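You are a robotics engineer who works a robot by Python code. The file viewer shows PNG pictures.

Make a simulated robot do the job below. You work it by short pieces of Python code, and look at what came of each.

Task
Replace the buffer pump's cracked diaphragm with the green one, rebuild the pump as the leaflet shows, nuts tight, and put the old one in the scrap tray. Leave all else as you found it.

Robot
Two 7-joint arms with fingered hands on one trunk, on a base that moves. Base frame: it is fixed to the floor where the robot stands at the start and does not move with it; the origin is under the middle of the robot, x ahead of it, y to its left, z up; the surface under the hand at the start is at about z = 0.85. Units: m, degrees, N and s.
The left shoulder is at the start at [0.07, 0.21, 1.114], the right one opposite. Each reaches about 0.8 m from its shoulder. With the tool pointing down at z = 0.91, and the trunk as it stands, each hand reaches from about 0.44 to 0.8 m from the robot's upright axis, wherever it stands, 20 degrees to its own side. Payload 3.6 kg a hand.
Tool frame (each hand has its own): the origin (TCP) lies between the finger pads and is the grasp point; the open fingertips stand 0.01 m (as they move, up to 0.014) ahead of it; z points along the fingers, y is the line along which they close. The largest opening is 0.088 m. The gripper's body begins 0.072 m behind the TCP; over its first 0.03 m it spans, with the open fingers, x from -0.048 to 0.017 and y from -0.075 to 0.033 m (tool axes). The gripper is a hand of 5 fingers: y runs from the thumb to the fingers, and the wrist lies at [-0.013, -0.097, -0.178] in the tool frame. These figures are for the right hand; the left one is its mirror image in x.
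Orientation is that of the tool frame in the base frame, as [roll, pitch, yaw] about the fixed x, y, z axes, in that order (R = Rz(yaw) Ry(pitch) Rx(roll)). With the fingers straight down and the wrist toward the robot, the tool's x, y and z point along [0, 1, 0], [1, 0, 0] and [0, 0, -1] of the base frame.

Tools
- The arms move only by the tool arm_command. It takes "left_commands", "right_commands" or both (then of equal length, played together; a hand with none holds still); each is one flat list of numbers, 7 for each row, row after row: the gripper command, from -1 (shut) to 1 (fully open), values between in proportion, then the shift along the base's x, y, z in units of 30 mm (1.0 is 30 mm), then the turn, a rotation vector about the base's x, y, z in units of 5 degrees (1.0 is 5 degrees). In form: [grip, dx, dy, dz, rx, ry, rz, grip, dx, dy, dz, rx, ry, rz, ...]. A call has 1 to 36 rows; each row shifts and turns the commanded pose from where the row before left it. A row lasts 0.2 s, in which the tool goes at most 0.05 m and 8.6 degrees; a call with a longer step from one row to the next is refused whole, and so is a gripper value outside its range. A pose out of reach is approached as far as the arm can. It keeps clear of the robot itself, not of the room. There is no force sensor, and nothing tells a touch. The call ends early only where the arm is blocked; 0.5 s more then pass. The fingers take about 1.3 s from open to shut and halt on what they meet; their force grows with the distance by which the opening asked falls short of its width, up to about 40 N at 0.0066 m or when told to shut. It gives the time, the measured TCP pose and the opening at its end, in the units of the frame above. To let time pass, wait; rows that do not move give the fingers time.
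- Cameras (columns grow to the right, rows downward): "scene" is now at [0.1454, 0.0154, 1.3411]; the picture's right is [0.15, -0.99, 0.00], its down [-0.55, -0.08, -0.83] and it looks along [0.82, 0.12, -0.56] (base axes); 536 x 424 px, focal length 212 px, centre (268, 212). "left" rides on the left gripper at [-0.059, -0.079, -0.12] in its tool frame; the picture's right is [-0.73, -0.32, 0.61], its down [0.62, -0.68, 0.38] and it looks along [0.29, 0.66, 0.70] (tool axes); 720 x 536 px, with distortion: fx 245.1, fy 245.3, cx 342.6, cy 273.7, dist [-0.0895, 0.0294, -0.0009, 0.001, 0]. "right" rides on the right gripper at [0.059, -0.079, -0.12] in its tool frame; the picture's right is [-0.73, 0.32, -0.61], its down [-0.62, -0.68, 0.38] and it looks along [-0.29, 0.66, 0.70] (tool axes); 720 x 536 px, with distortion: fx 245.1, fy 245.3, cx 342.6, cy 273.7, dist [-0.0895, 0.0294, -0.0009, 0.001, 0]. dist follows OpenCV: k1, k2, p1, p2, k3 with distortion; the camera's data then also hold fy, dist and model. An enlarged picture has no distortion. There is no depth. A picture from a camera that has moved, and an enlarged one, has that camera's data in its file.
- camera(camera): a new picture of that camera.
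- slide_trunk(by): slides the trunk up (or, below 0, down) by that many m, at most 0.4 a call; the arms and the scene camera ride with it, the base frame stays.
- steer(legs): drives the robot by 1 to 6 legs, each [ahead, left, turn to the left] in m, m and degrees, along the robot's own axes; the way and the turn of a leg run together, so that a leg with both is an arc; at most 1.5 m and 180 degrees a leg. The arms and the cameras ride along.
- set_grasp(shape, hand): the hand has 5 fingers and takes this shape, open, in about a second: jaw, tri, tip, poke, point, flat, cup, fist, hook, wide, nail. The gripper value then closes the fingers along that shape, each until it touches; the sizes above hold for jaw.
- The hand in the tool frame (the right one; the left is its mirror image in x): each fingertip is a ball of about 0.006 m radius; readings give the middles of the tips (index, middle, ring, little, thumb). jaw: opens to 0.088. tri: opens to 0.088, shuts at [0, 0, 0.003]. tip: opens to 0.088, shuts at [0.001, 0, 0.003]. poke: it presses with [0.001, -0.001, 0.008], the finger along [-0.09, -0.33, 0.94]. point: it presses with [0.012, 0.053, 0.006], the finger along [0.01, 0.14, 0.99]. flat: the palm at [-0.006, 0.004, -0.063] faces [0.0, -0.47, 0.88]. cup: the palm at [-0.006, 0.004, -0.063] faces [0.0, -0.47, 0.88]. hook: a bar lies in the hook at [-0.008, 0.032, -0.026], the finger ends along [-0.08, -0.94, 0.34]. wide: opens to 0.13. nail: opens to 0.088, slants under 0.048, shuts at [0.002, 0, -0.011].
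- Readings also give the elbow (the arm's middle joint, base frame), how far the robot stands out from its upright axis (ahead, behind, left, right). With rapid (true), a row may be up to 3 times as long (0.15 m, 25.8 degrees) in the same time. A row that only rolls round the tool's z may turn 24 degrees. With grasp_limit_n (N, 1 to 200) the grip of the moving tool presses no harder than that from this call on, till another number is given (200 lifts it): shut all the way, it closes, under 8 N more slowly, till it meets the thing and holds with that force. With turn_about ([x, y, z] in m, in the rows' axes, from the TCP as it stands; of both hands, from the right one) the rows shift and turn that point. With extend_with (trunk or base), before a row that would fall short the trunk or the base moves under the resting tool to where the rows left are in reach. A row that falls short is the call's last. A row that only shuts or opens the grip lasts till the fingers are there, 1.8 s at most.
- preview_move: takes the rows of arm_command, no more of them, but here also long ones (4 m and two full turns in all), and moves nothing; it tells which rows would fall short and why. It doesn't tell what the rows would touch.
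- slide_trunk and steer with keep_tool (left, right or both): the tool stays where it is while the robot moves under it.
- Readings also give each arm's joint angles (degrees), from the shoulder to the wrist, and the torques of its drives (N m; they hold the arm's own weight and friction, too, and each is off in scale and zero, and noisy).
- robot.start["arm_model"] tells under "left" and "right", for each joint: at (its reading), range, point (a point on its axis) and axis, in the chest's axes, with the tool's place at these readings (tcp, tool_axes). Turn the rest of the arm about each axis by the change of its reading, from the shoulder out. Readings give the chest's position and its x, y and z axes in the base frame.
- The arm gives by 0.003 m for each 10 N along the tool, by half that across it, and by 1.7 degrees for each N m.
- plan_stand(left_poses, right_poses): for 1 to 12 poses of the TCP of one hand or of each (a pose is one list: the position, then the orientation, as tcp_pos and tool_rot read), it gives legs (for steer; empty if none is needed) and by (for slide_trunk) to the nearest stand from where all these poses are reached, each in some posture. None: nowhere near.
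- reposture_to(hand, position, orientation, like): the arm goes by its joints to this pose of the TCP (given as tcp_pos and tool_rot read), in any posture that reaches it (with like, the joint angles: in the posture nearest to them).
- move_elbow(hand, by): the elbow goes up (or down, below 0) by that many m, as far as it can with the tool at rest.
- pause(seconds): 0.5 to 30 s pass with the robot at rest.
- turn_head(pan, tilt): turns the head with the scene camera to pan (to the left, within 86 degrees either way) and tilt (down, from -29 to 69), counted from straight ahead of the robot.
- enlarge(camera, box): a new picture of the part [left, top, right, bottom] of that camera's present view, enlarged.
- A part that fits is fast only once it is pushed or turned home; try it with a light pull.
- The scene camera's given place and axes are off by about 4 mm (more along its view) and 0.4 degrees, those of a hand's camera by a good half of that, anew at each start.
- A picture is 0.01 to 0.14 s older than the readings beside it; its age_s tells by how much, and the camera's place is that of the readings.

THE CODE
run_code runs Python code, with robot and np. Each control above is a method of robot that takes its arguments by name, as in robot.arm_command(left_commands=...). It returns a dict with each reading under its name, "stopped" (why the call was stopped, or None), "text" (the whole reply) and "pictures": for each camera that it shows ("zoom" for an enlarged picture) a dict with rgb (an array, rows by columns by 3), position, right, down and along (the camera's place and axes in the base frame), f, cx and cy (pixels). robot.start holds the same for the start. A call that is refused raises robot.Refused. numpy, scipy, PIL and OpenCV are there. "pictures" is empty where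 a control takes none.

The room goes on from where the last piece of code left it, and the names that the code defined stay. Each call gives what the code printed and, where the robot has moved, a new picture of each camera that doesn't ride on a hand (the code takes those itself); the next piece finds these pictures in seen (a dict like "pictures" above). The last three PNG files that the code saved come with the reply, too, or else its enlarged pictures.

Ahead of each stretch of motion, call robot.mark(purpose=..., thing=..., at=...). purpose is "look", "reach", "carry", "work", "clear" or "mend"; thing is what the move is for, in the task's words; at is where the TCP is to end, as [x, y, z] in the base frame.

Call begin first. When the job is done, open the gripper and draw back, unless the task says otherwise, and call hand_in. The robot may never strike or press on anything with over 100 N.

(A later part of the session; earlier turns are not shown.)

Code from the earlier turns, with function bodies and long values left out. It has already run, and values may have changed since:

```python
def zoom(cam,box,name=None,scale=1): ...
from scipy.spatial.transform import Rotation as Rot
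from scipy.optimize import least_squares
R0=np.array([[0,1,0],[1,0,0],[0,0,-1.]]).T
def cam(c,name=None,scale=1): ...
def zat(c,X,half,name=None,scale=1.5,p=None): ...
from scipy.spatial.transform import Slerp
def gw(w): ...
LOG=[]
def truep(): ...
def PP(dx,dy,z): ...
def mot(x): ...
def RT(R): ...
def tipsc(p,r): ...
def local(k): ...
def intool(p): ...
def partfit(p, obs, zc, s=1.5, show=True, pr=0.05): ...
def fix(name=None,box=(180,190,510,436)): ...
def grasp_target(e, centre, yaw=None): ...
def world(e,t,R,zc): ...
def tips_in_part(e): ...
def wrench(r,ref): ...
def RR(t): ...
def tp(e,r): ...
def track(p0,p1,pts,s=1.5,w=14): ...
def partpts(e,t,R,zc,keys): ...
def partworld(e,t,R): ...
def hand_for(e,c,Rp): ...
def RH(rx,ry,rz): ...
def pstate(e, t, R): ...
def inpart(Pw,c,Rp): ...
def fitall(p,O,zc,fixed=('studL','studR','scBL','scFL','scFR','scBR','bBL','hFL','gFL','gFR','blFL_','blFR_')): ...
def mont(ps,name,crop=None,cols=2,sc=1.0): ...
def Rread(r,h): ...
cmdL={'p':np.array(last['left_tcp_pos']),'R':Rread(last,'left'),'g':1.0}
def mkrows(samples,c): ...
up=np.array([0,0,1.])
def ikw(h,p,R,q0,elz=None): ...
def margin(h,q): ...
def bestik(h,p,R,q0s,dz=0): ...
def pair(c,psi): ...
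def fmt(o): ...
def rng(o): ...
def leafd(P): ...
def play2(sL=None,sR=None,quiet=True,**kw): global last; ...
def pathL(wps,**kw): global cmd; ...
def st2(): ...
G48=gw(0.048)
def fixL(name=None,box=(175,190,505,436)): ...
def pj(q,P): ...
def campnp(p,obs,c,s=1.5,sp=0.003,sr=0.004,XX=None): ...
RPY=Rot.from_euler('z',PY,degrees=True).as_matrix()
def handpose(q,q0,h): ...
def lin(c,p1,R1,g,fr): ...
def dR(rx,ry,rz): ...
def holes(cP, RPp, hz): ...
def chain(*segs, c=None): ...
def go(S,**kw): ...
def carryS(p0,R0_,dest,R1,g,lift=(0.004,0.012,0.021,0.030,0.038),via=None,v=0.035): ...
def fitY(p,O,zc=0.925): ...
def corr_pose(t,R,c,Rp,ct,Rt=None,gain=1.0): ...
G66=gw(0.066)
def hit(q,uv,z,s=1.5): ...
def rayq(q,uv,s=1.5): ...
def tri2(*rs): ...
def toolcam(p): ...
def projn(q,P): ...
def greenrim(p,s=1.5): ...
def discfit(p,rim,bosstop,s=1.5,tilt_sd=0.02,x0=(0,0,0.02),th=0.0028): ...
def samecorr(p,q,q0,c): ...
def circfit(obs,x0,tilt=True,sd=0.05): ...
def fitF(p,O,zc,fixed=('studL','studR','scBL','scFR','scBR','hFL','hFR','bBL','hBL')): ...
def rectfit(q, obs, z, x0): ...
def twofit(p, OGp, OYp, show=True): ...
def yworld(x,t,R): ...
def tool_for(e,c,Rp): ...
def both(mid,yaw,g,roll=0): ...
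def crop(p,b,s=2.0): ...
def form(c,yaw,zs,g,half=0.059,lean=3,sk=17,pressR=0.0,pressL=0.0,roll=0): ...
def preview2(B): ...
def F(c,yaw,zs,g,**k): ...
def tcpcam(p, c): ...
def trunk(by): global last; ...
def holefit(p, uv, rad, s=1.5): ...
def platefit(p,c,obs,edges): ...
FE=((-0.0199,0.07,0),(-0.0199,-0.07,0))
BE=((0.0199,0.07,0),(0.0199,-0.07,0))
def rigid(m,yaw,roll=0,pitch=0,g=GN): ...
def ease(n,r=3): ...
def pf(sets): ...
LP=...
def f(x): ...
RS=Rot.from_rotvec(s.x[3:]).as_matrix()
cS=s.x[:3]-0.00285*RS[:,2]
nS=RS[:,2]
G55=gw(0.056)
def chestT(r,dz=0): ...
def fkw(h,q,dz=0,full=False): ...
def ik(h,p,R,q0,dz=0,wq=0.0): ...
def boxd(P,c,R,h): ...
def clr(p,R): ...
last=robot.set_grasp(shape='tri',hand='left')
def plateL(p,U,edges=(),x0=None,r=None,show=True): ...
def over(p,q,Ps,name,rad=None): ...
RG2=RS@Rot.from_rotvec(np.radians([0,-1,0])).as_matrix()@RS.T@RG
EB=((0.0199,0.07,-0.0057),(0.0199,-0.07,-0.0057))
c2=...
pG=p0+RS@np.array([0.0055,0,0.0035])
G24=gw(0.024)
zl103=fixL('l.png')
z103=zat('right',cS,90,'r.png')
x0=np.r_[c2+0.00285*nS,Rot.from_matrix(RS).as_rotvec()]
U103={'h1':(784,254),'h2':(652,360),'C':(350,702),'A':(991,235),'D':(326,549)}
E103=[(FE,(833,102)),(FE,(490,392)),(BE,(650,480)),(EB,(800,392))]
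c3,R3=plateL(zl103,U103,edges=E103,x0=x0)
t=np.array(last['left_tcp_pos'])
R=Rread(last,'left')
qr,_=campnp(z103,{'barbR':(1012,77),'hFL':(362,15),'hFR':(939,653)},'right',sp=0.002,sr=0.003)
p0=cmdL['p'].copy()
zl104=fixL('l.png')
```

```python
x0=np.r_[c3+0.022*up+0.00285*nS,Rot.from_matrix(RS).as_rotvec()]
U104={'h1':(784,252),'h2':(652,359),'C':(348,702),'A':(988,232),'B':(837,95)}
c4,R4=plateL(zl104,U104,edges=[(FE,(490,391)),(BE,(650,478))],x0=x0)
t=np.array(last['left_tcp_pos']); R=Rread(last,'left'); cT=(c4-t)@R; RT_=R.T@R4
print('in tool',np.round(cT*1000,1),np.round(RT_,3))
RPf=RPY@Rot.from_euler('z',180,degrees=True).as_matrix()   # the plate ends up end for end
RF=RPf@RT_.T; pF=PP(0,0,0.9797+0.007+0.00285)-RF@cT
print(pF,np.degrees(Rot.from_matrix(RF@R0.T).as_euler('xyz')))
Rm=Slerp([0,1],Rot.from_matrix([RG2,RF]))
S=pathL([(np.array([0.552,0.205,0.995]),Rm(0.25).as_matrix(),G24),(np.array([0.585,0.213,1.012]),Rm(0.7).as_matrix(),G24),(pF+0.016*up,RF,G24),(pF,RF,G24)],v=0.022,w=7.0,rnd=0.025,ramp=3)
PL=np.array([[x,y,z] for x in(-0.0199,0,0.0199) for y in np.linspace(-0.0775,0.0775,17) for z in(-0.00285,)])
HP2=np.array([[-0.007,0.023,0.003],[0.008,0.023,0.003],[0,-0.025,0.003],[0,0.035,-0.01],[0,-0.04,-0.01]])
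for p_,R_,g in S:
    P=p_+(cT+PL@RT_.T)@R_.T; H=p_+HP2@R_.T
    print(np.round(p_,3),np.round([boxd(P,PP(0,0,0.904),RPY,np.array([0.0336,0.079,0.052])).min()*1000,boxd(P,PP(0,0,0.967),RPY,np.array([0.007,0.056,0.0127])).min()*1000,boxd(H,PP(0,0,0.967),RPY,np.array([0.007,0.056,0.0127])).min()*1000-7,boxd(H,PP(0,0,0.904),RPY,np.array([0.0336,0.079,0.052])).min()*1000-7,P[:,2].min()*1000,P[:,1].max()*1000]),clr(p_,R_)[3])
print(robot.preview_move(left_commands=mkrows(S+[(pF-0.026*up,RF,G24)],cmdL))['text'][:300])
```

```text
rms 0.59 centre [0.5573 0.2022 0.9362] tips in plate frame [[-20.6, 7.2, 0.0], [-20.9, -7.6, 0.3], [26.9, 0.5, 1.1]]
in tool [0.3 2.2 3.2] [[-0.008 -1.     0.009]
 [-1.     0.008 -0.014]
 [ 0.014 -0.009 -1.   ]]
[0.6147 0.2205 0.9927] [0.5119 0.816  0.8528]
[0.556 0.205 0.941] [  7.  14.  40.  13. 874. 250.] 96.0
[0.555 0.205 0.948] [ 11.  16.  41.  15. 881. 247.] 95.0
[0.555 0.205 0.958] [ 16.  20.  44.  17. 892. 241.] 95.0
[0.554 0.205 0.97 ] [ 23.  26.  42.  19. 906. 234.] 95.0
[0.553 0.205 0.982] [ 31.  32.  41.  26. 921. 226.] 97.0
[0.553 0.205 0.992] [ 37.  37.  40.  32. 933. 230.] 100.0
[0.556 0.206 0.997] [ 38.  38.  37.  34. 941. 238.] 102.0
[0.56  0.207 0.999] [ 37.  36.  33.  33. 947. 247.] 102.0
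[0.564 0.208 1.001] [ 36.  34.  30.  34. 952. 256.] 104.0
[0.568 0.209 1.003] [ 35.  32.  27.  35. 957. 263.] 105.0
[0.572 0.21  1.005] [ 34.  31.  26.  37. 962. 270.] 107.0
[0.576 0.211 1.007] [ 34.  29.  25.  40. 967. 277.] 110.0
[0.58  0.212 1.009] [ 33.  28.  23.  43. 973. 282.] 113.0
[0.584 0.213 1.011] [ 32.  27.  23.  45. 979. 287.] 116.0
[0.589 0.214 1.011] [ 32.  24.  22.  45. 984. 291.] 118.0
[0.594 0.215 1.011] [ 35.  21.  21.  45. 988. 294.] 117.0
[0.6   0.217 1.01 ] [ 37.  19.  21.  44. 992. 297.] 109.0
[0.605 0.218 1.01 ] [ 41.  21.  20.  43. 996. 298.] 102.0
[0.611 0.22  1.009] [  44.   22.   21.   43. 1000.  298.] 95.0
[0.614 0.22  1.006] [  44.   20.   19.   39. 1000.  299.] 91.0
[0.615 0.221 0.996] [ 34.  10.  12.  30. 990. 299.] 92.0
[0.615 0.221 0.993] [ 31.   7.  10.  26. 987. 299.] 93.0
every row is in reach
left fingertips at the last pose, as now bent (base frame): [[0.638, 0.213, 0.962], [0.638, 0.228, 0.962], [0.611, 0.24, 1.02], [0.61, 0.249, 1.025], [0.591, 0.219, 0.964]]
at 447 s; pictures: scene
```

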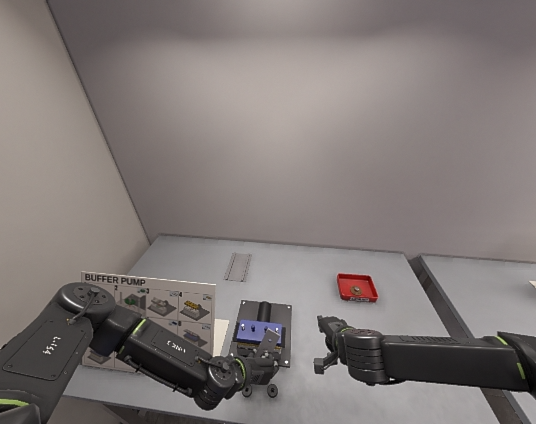

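```python
cT=np.array([-0.0003,0.0002,0.001]); pF=PP(0,0,0.9797+0.0075+0.00285)-RF@cT
S=pathL([(np.array([0.554,0.205,0.988]),Rm(0.25).as_matrix(),G24),(np.array([0.587,0.213,1.006]),Rm(0.7).as_matrix(),G24),(pF+0.012*up,RF,G24),(pF,RF,G24)],v=0.022,w=7.2,rnd=0.025,ramp=3)
robot.mark(purpose='carry',thing='steel clamp plate',at=[float(v) for v in np.round(pF,3)])
play2(sL=S)
zl105=fixL('l.png'); z105=zat('right',PP(0,0,0.975),95,'r.png'); zs105=zat('scene',PP(0,0,0.95),40,'s.png'); st2(); print(np.round(np.array(last['left_fingertips'])*1000,1).tolist())
print(holefit(zl104,(652,360),34),holefit(zl105,(652,360),34))
```

```text
left 451.4 [0.6166, 0.2204, 0.99] -cmd [-0.  -0.7 -1.1] rot [-0.   0.1  0.1] w 0.0234 [[-8.2, 18.3, 3.5], [-0.2, -18.3, 1.6]] [46.8, 35.5, -80.4, 111.6, 16.1, -79.5, 79.2]
right 451.4 [0.5715, 0.0383, 1.028] -cmd [ 1.5 -1.7 -2. ] rot [ 0.2 -0.   0.3] w 0.0479 [[0.1, 29.0, -11.0], [0.1, -31.6, -11.1]] [73.3, 45.4, -109.1, 126.6, -158.0, 65.8, -93.9]
[[-8.2, 18.3, 3.5], [6.8, 17.9, 2.9], [21.2, -6.0, -45.7], [30.9, -6.8, -51.8], [-0.2, -18.3, 1.6]]
(array([651.6, 359.8]), array([61.7, 74.4])) (array([648.3, 363.2]), array([75.1, 84.3]))
at 451 s; pictures: scene, l.png, r.png, s.png
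```

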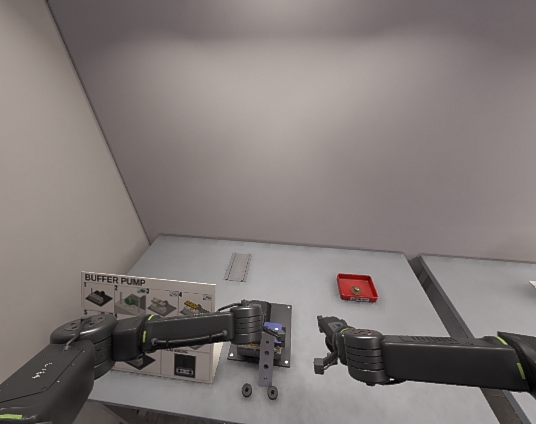

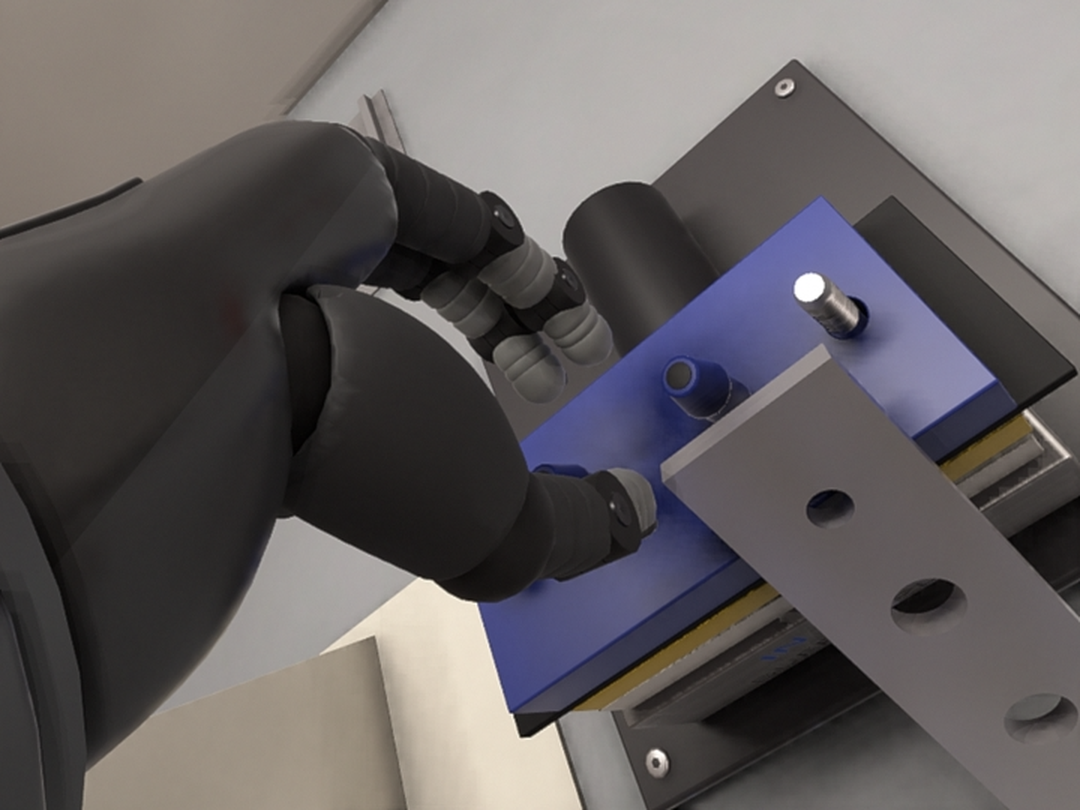

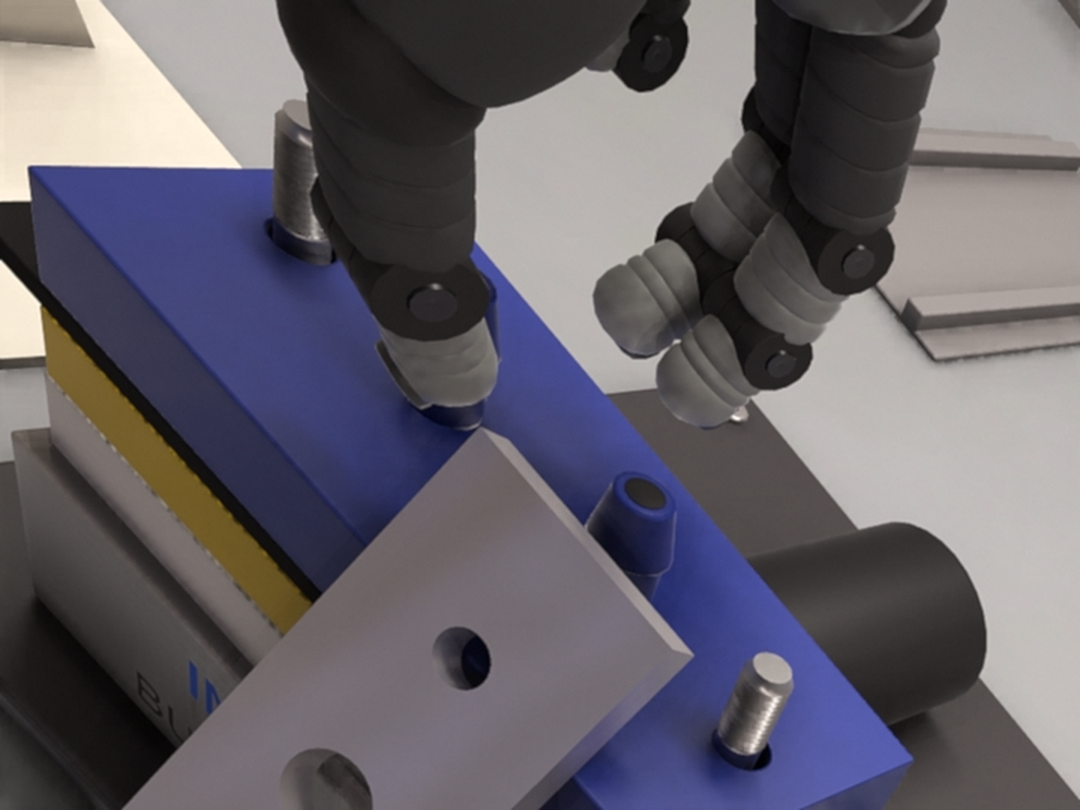

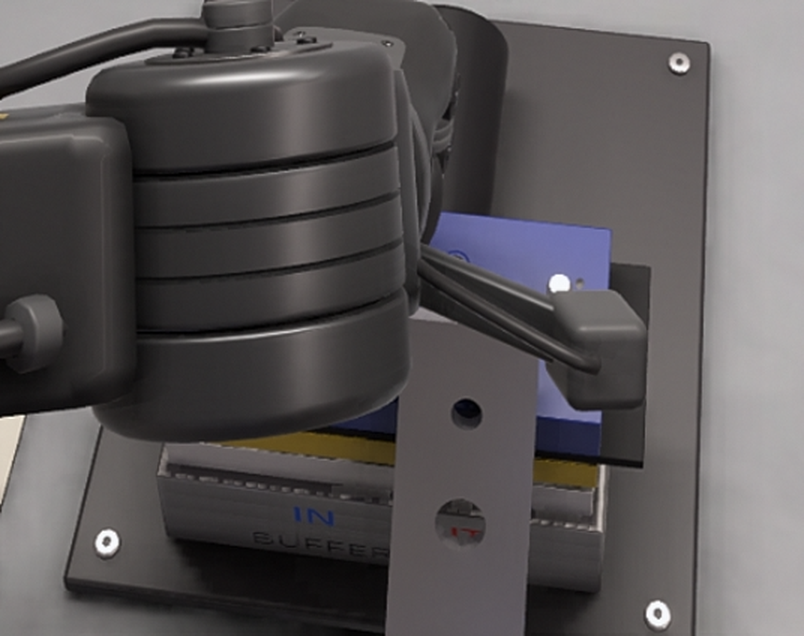

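```python
ql,_=campnp(zl105,{'studR':(809,287),'scBR':(784,88),'scFL':(657,762),'barbR':(679,376),'hFR':(1076,462)},'left',sp=0.002,sr=0.003)
qr,_=campnp(z105,{'studR':(771,666),'barbR':(645,492),'hFL':(13,432),'blFL':(30,167),'blBR':(912,761)},'right',sp=0.002,sr=0.003)
t=np.array(last['left_tcp_pos']); R=Rread(last,'left')
for k,a,b in(('index DIP',(567,281),(782,361)),('index PIP',(503,217),(858,260)),('thumb IP',(620,510),(432,300)),('index ball',(586,340),(700,383)),('middle ball',(535,373),(640,308))):
    P,e=tri2(rayq(ql,a),rayq(qr,b)); print(k,np.round((P-t)@R*1000,1),e)
zs106=zoom('scene',[215,318,320,401],'s.png',2); zl106=zoom('left',[380,280,640,475],'l.png',1.5); zr106=cam('right','r.png',1.5)
L={r['time']:r for r in LOG}
for tt in(443.1,445.5,446.7,451.4): print(tt,L[tt]['left_joint torques'])
```

```text
left corr mm [0.  1.6 1. ] deg [ 0.03 -0.19  0.09] res {'studR': [2.3, 0.0], 'scBR': [2.2, -0.7], 'scFL': [-0.9, 1.6], 'barbR': [-1.3, 2.5], 'hFR': [-1.9, -3.5]}
right corr mm [ 0.   1.5 -0.7] deg [ 0.1   0.09 -0.11] res {'studR': [3.7, 3.2], 'barbR': [-3.2, -1.5], 'hFL': [-0.2, 2.3], 'blFL': [1.8, -2.5], 'blBR': [-2.6, -1.2]}
index DIP [-13.7  25.9  -7. ] [0.27, 0.27]
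index PIP [-15.7  30.7 -28. ] [0.04, 0.04]
thumb IP [ -7.5 -27.4 -14.5] [0.02, 0.02]
index ball [-7.7 18.2  3.1] [0.37, 0.37]
middle ball [ 8.  20.5  4.6] [0.21, 0.21]
443.1 [9.25, 1.03, 4.18, 0.96, -0.58, -0.28, 0.06]
445.5 [9.71, 0.6, 4.25, 1.27, -0.59, -0.35, 0.02]
446.7 [10.48, 0.9, 4.46, 1.79, -0.59, -0.44, -0.05]
451.4 [10.13, 0.21, 4.85, 1.24, -0.72, -0.15, 0.05]
at 451 s; pictures: s.png, l.png, r.png
```

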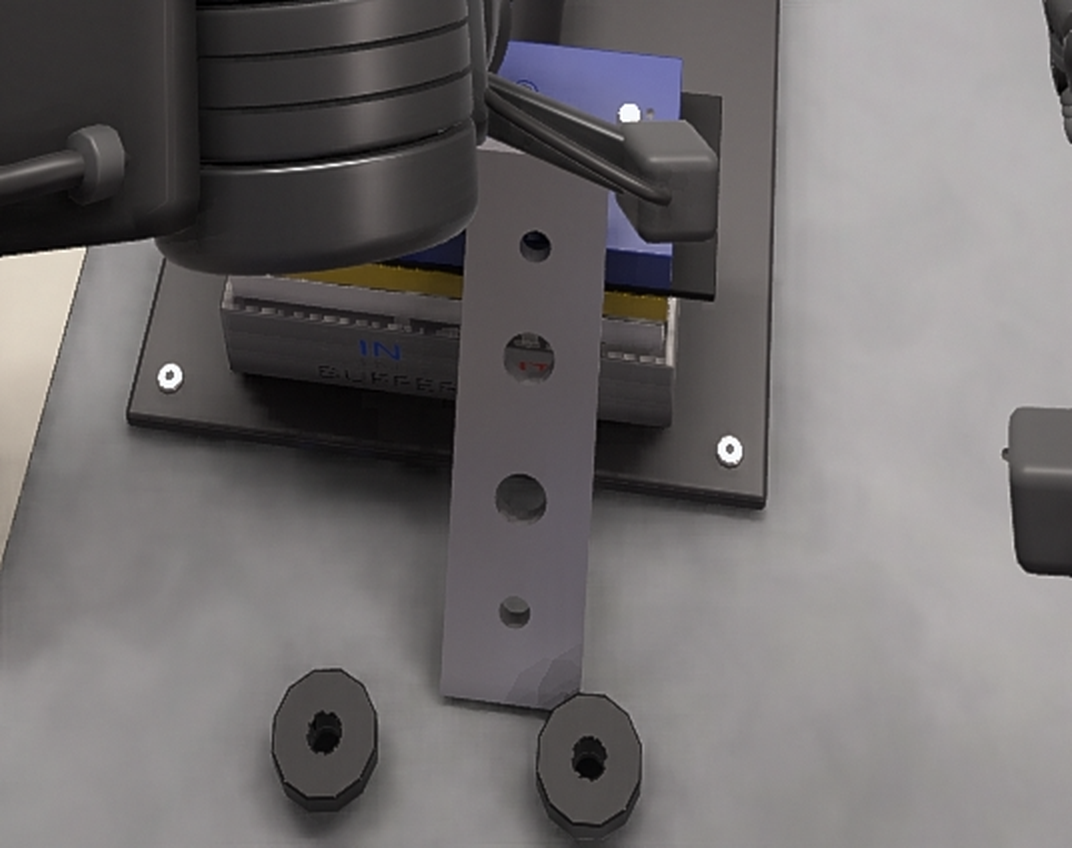

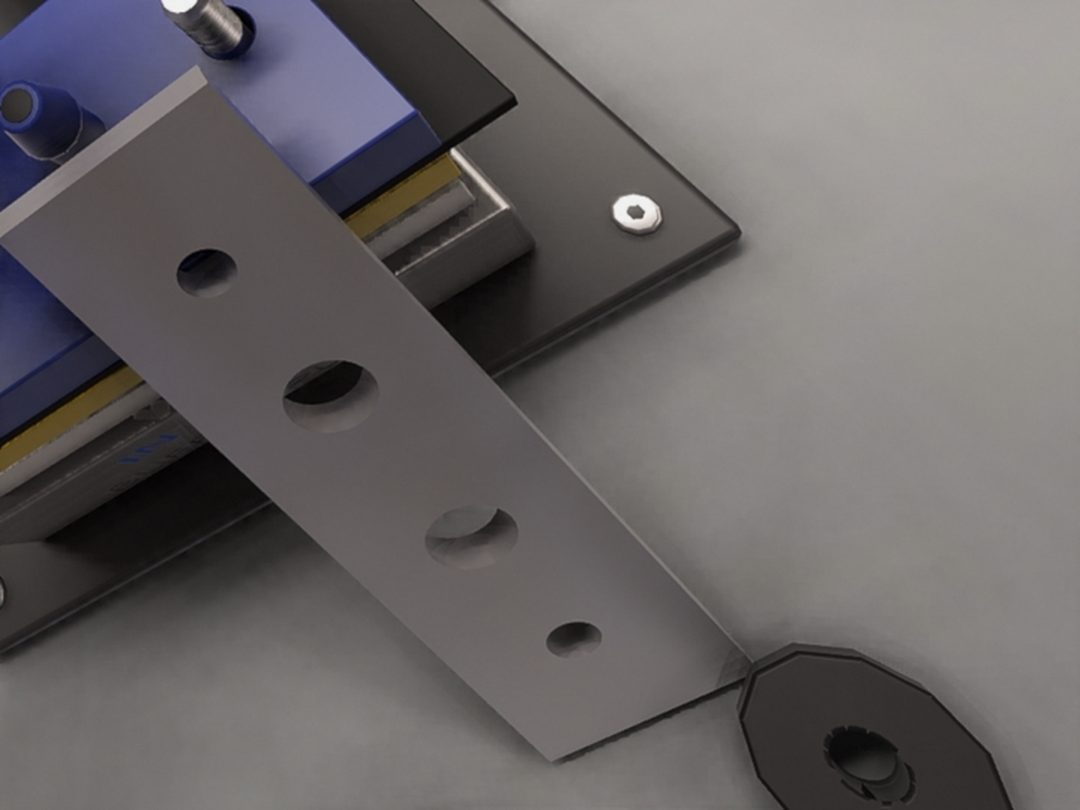

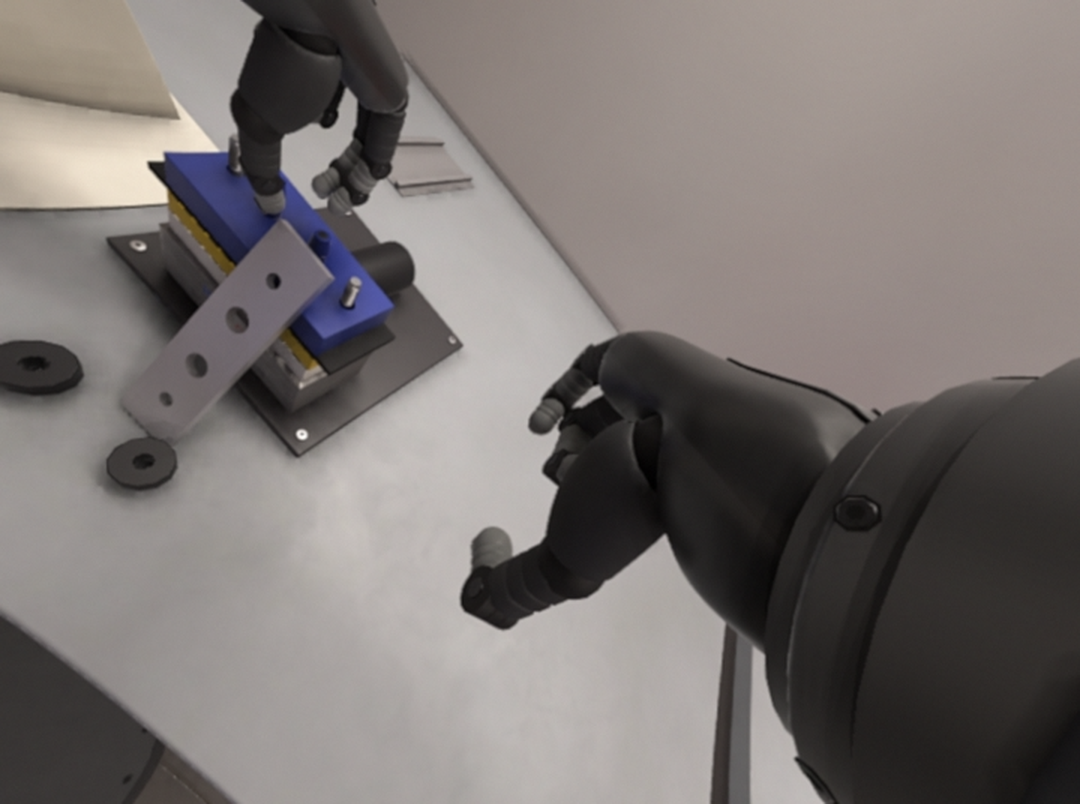

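```python
qs,_=campnp(zs106,{'scFL':(170,376),'scFR':(729,450),'studR':(629,113)},'scene',s=2)
ql2,_=campnp(zl106,{'scFR':(636,213),'barbR':(16,104),'studR':(177,3),'hFR':(511,204)},'left',sp=0.002,sr=0.003)
sets=((ql2,{'A':(555,762),'D':(208,83),'h1':(574,639),'h2':(471,537),'h3':(331,396),'h4':(207,273)},1.5),(ql,{'C':(677,473),'D':(832,358),'h4':(830,509),'h3':(929,607)},1.5),(qr,{'C':(480,427),'D':(666,654),'h4':(461,658)},1.5),(qs,{'A':(441,695),'h1':(514,611),'h2':(520,498),'h3':(528,358),'h4':(535,246)},2))
def f(x):
    Rp=Rot.from_rotvec(x[3:]).as_matrix(); o=[]
    for q,U,s in sets:
        for k,u in U.items(): o+=list(pj(q,x[:3]+Rp@np.array(LP[k]))*s-np.array(u))
    return o
R00=(Rot.from_euler('z',90,degrees=True)*Rot.from_euler('x',-52,degrees=True))
s=least_squares(f,np.r_[0.55,0.19,0.915,R00.as_rotvec()],x_scale=[1e-3]*3+[1e-2]*3,loss='soft_l1',f_scale=2); RS=Rot.from_rotvec(s.x[3:]).as_matrix(); cS=s.x[:3]-0.00285*RS[:,2]; nS=RS[:,2]
print('rms',np.sqrt(np.mean(s.fun**2)),'centre',cS,'rpy',Rot.from_matrix(RS).as_euler('xyz',degrees=True)); print(np.round(s.fun,1))
for k in 'ABCD': print(k,s.x[:3]+RS@np.array(LP[k]),s.x[:3]+RS@(np.array(LP[k])-[0,0,0.0057]))
print('NR',tri2(rayq(ql2,(861,754)),rayq(qs,(589,758),2)),'NL',hit(qs,(324,732),0.8672,2))
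```

```text
scene corr mm [-0.6 -0.9 -0.5] deg [ 0.04 -0.04  0.05] res {'scFL': [-0.5, 0.2], 'scFR': [-0.1, -0.9], 'studR': [0.7, 0.7]}
left corr mm [-1.6 -0.4  3. ] deg [ 0.53 -0.29  0.15] res {'scFR': [-0.7, -1.1], 'barbR': [-0.5, 5.5], 'studR': [2.7, -6.8], 'hFR': [-2.1, 2.8]}
rms 3.5068218552928774 centre [0.5578 0.1914 0.9173] rpy [-55.0116  -0.0741  91.921 ]
[ -3.3  -1.2  -1.2   0.7   0.7   0.3  -0.4  -1.5  -0.8  -0.6  -1.   -1.4 -13.2  10.2   2.   -0.3   1.9   1.4   2.5   4.    0.3   0.1   7.7  -4.2   1.6   0.8
  -1.8   2.1   0.    3.6   0.6   2.6   0.7   1.9   0.2   0.4]
A [0.5104 0.2098 0.8555] [0.515  0.21   0.8522]
B [0.5117 0.17   0.8554] [0.5164 0.1702 0.8521]
C [0.5992 0.2126 0.9824] [0.6039 0.2128 0.9792]
D [0.6005 0.1729 0.9824] [0.6052 0.173  0.9791]
NR (array([0.5   , 0.1657, 0.8648]), [0.09, 0.09]) NL [0.4949 0.2391 0.8672]
at 451 s; pictures: none, as the robot has not moved
```

```python
R180=Rot.from_euler('z',180,degrees=True).as_matrix()
RG=RS@R180@R0
cTd=np.array([0.0045,0.0015,-0.009-0.00285])      # plate centre in the tool frame, as wanted
pG=cS-RG@cTd; hov=pG+0.058*nS
Rmid=Slerp([0,1],Rot.from_matrix([cmdL['R'],RG]))
sL=pathL([(np.array([0.613,0.222,1.022]),Rmid(0.06).as_matrix(),G48),(np.array([0.54,0.205,1.02]),Rmid(0.65).as_matrix(),G66),(hov,RG,G66)],v=0.03,w=7.5,rnd=0.03)
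for s_ in sL: print(np.round(s_[0],3),clr(s_[0],s_[1]))
def ppose(c,slope,yaw):
    Rp=(Rot.from_euler('z',yaw,degrees=True)*Rot.from_euler('x',-slope,degrees=True)).as_matrix(); R=Rp@R180@R0
    return (np.array(c)-R@cTd,R,G24)
ex=[(pG+0.03*nS,RG,G55),(pG,RG,G55)]+[ppose(cS+(np.array([0.555,0.195,1.008])-cS)*f,55*(1-f),92) for f in np.linspace(0.12,1,7)]+[ppose(np.array([0.555,0.195,1.008])*(1-f)+PP(0,0,1.008)*f,0,92+89.3*f) for f in np.linspace(0.125,1,8)]+[ppose(PP(0,0,0.976),0,181.3)]
print(len(sL),len(ex)); print(robot.preview_move(left_commands=mkrows(sL+ex,cmdL))['text'][:400])
```

```text
[0.616 0.221 0.998] [31. 43. 36. 93.]
[0.613 0.222 1.017] [48. 61. 51. 94.]
[0.605 0.22  1.022] [ 55.  66.  51. 101.]
[0.596 0.218 1.022] [ 57.  68.  47. 109.]
[0.587 0.216 1.021] [ 52.  69.  45. 119.]
[0.578 0.214 1.021] [ 47.  69.  45. 121.]
[0.569 0.212 1.021] [ 43.  69.  46. 121.]
[0.56  0.21  1.021] [ 43.  69.  49. 120.]
[0.551 0.207 1.02 ] [ 47.  69.  54. 121.]
[0.542 0.205 1.017] [ 52.  67.  60. 121.]
[0.536 0.203 1.006] [ 51.  60.  60. 118.]
[0.531 0.2   0.99 ] [ 50.  52.  60. 114.]
[0.527 0.197 0.973] [ 50.  47.  67. 111.]
[0.522 0.194 0.957] [ 50.  50.  78. 110.]
[0.519 0.192 0.944] [ 50.  57.  86. 109.]
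[0.517 0.192 0.94 ] [ 50.  60.  89. 109.]
16 18
every row is in reach
left fingertips at the last pose, as now bent (base frame): [[0.634, 0.208, 0.96], [0.633, 0.223, 0.96], [0.609, 0.236, 1.009], [0.608, 0.246, 1.015], [0.598, 0.215, 0.961]]
at 451 s; pictures: scene
```

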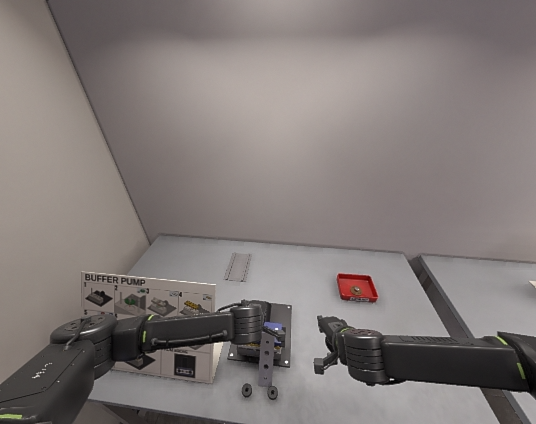

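```python
robot.mark(purpose='mend',thing='steel clamp plate',at=[float(v) for v in np.round(pG,3)])
play2(sL=sL)
last=robot.set_grasp(shape='jaw',hand='left'); LOG.append(last); cmdL['g']=1.0
zl107=fixL('l.png'); z107=zat('right',cS+0.02*nS,110,'r.png'); st2(); print(np.round(np.array(last['left_fingertips'])*1000,1).tolist())
```

```text
left 456.0 [0.5188, 0.1922, 0.9383] -cmd [ 1.4  0.7 -1.8] rot [-0.   0.2  0.3] w 0.0873 [[-4.6, 48.9, 3.0], [0.1, -50.3, 0.9]] [53.8, 39.0, -124.8, 115.8, -44.4, -55.0, 40.8]
right 456.0 [0.5715, 0.0384, 1.0279] -cmd [ 1.5 -1.6 -2.1] rot [ 0.2 -0.   0.3] w 0.0479 [[0.1, 29.0, -11.0], [0.1, -31.6, -11.1]] [73.3, 45.4, -109.1, 126.6, -157.9, 65.8, -94.0]
[[-4.6, 48.9, 3.0], [8.8, 48.7, 4.4], [23.1, 42.4, 2.0], [35.6, 38.3, -10.0], [0.1, -50.3, 0.9]]
at 456 s; pictures: scene, l.png, r.png
```

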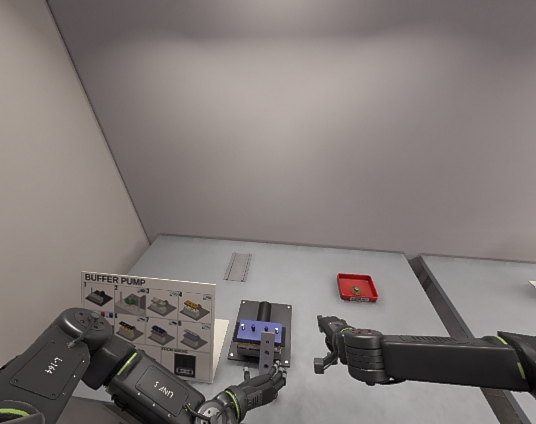

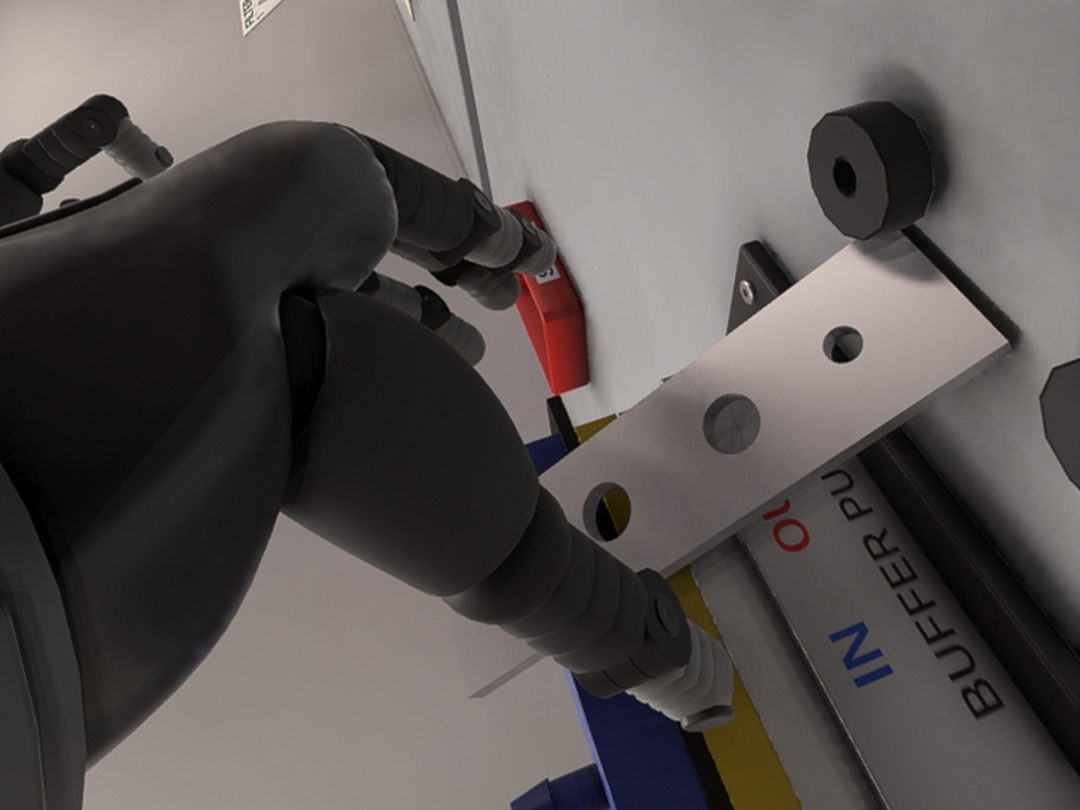

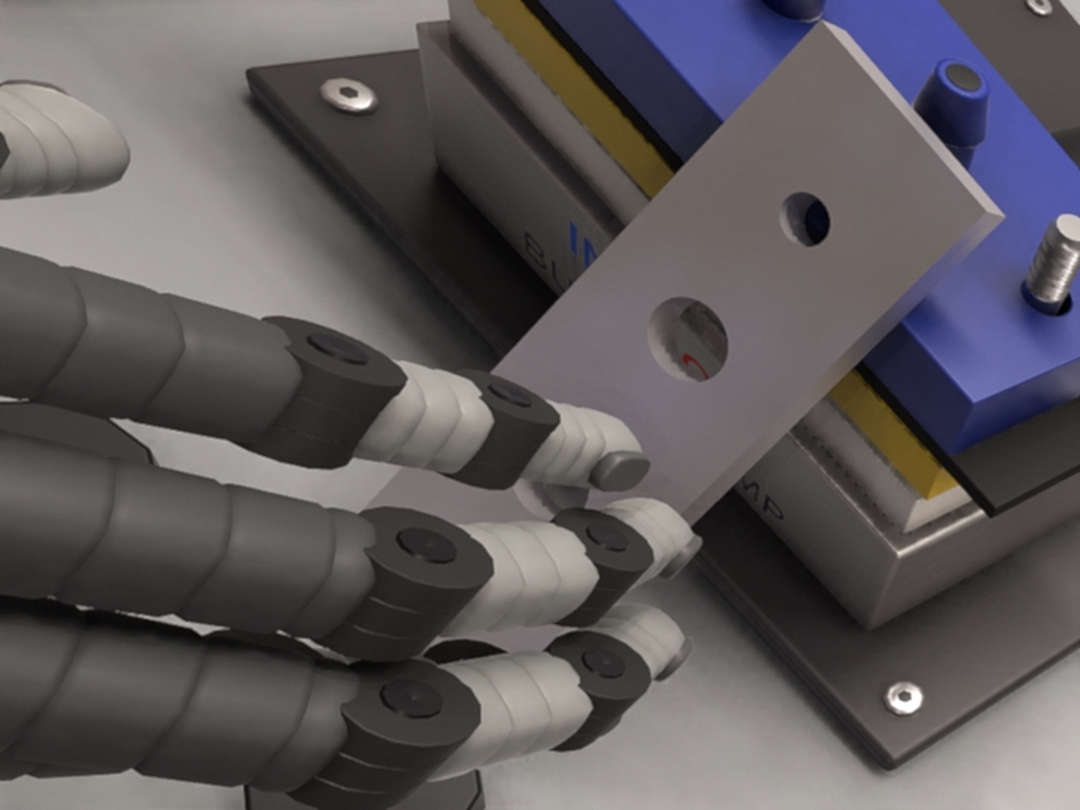

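```python
x0=np.r_[cS+0.00285*nS,Rot.from_matrix(RS).as_rotvec()]
c1,R1=plateL(zl107,{'h1':(842,345),'h2':(731,423),'h3':(607,511),'C':(470,696),'A':(1008,343)},edges=[(FE,(851,242)),(FE,(539,477)),(BE,(664,571))],x0=x0)
t=np.array(last['left_tcp_pos']); R=Rread(last,'left')
print('in tool by left cam',np.round((c1-t)@R*1000,1),'by readings',np.round((cS-t)@R*1000,1),np.degrees(Rot.from_matrix(RS.T@R1).as_rotvec()))
m=0.5*((c1-t)@R+np.array([-0.0008,-0.0022,-0.0025]))+0.5*((cS-t)@R)
pG=cmdL['p']+R@(m-cTd); print(np.round((pG-cmdL['p'])@RS*1000,1))
p0=cmdL['p'].copy()
play2(sL=[(pG+(p0-pG)*f,RG,G55) for f in(0.94,0.81,0.65,0.48,0.31,0.16,0.05,0)])
zl108=fixL('l.png'); z108=zat('right',cS,90,'r.png'); zs108=zat('scene',cS,30,'s.png'); st2(); print(np.round(np.array(last['left_fingertips'])*1000,1).tolist())
```

```text
rms 0.58 centre [0.5589 0.1886 0.9159] tips in plate frame [[-44.6, 9.1, 41.7], [-44.3, -4.3, 40.3], [54.6, 4.9, 45.7]]
in tool by left cam [ 4.8  5.2 45.5] by readings [ 5.3  2.3 43.9] [ 0.1367  0.9238 -0.0969]
[ -0.9   0.1 -55.3]
left 458.0 [0.5615, 0.1914, 0.9068] -cmd [-1.1 -0.8 -1.5] rot [0.1 0.1 0.2] w 0.0569 [[-4.9, 33.3, 3.2], [-0.1, -36.0, 2.7]] [52.8, 35.9, -121.5, 103.8, -46.6, -47.1, 47.2]
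right 458.0 [0.5715, 0.0383, 1.0279] -cmd [ 1.5 -1.7 -2.1] rot [ 0.2 -0.   0.3] w 0.0479 [[0.1, 29.0, -11.0], [0.1, -31.6, -11.1]] [73.3, 45.4, -109.1, 126.6, -157.9, 65.8, -93.9]
[[-4.9, 33.3, 3.2], [8.9, 34.3, 3.6], [22.6, 33.6, -0.1], [35.7, 36.7, -11.0], [-0.1, -36.0, 2.7]]
at 458 s; pictures: scene, l.png, r.png, s.png
```

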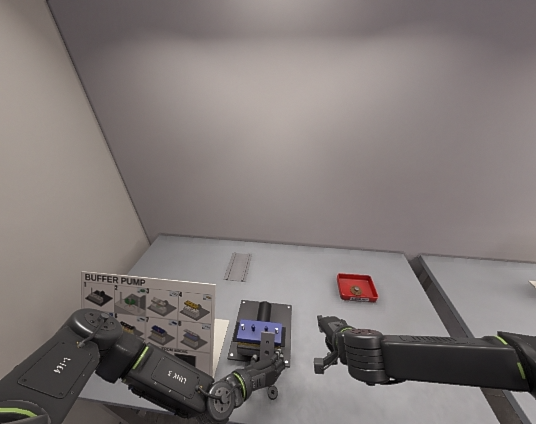

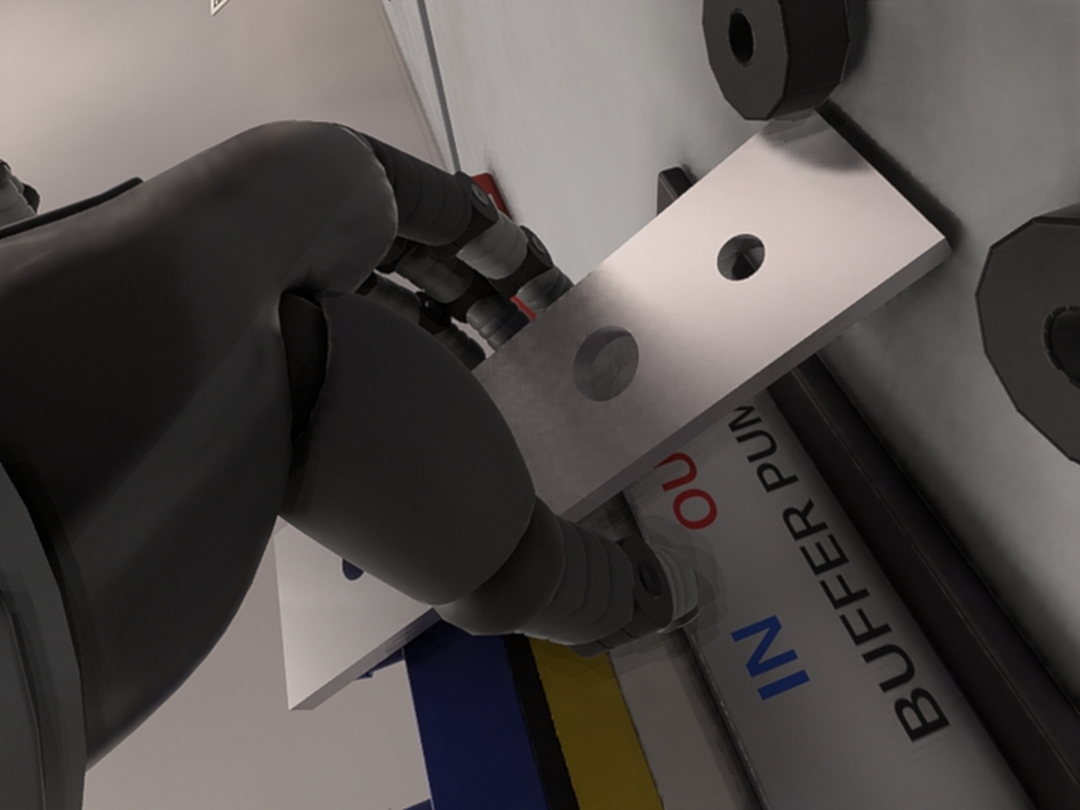

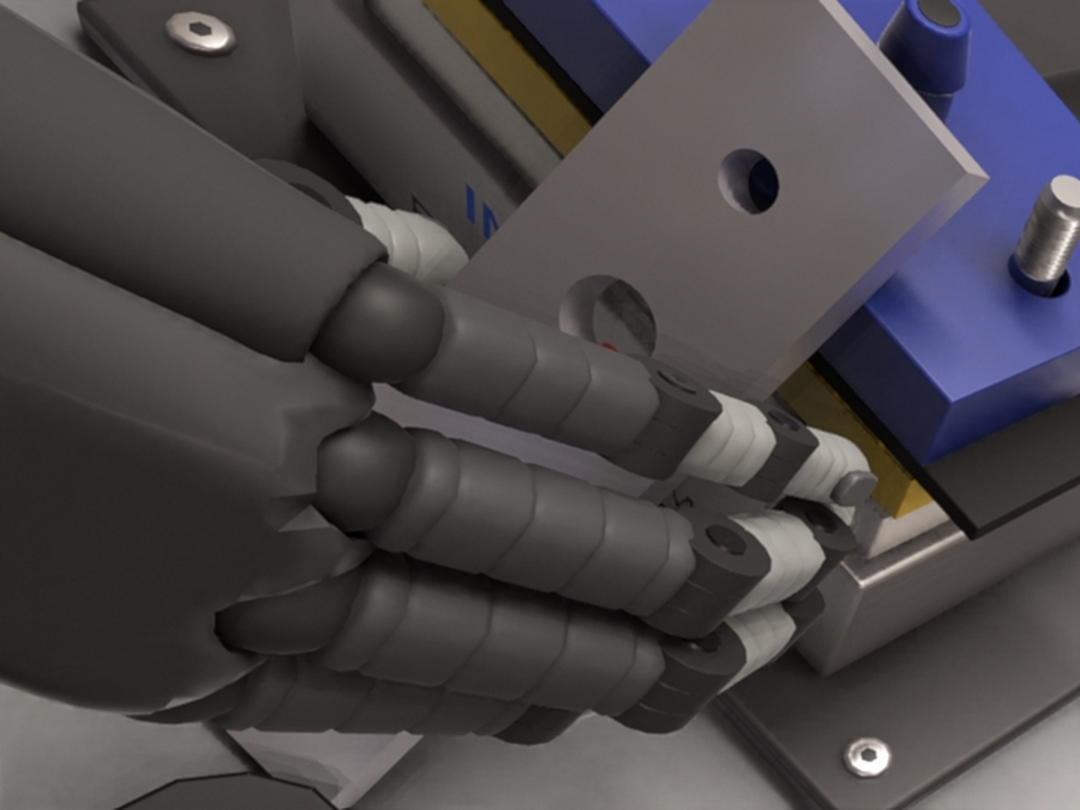

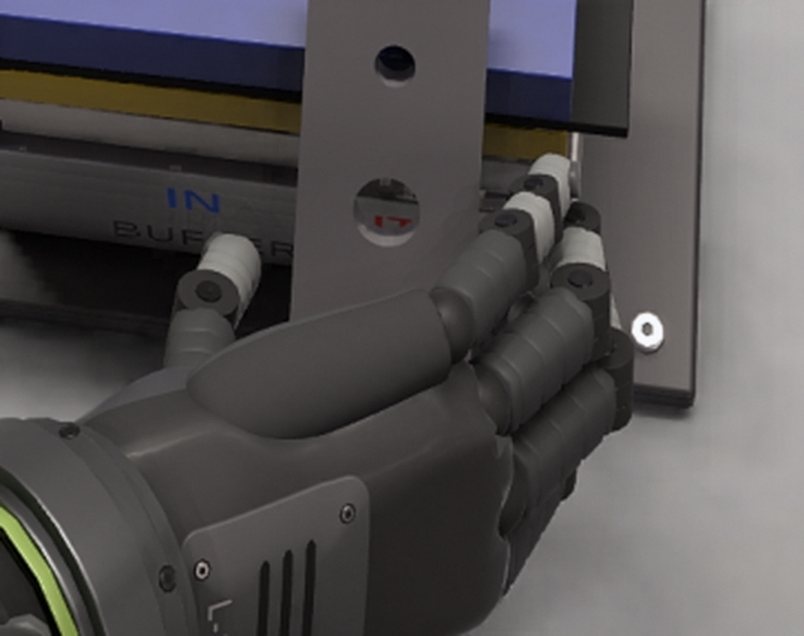

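```python
x0=np.r_[cS+0.00285*nS,Rot.from_matrix(RS).as_rotvec()]
U108={'h1':(741,257),'h2':(606,363),'C':(289,708),'A':(944,238),'D':(273,536)}
c2,R2=plateL(zl108,U108,edges=[(FE,(768,121)),(FE,(472,371)),(BE,(562,515))],x0=x0)
t=np.array(last['left_tcp_pos']); R=Rread(last,'left')
m1_=(c2-t)@R+np.array([-0.0008,-0.0022,-0.0025]); m2_=(cS-t)@R
print('in tool by left cam',np.round(m1_*1000,1),'by readings',np.round(m2_*1000,1),np.degrees(Rot.from_matrix(RS.T@R2).as_rotvec()))
print('bottom end of the plate by the left camera',(c2+R2@np.array([0.0199,0.0775,-0.00285])))
```

```text
rms 0.88 centre [0.5588 0.1896 0.9156] tips in plate frame [[-31.5, 10.6, -10.9], [-32.5, -3.2, -11.4], [37.8, 5.8, -9.5]]
in tool by left cam [ 4.8 -0.6 -9.8] by readings [ 6.4 -0.2 -9.1] [-0.3487  0.5102  0.0537]
bottom end of the plate by the left camera [0.5166 0.2081 0.8501]
at 458 s; pictures: none, as the robot has not moved
```

```python
p0=cmdL['p'].copy(); pG=p0+RG@np.array([0.0008,-0.0016,0.002]); G25=gw(0.025)
play2(sL=[(p0+(pG-p0)*0.6,RG,gw(0.05)),(pG,RG,gw(0.045))],grasp_limit_n=8)
play2(sL=[(pG,RG,G25)])
zl109=fixL('l.png'); z109=zat('right',cS,90,'r.png'); zs109=zat('scene',cS,30,'s.png'); st2(); print(np.round(np.array(last['left_fingertips'])*1000,1).tolist())
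```

```text
left 460.7 [0.564, 0.1931, 0.9057] -cmd [-0.7 -0.7 -2.1] rot [-0.   0.2  0.1] w 0.0246 [[-5.4, 16.5, 2.5], [-0.7, -16.0, 0.8]] [52.9, 36.0, -121.4, 103.4, -46.6, -46.7, 47.5]
right 460.7 [0.5715, 0.0383, 1.028] -cmd [ 1.5 -1.7 -2. ] rot [ 0.2 -0.   0.3] w 0.0479 [[0.1, 29.0, -11.0], [0.1, -31.6, -11.1]] [73.3, 45.4, -109.1, 126.6, -157.9, 65.8, -93.9]
[[-5.4, 16.5, 2.5], [9.0, 14.5, 2.8], [23.0, 14.9, 0.5], [35.8, 21.9, -9.9], [-0.7, -16.0, 0.8]]
at 461 s; pictures: scene, l.png, r.png, s.png
```

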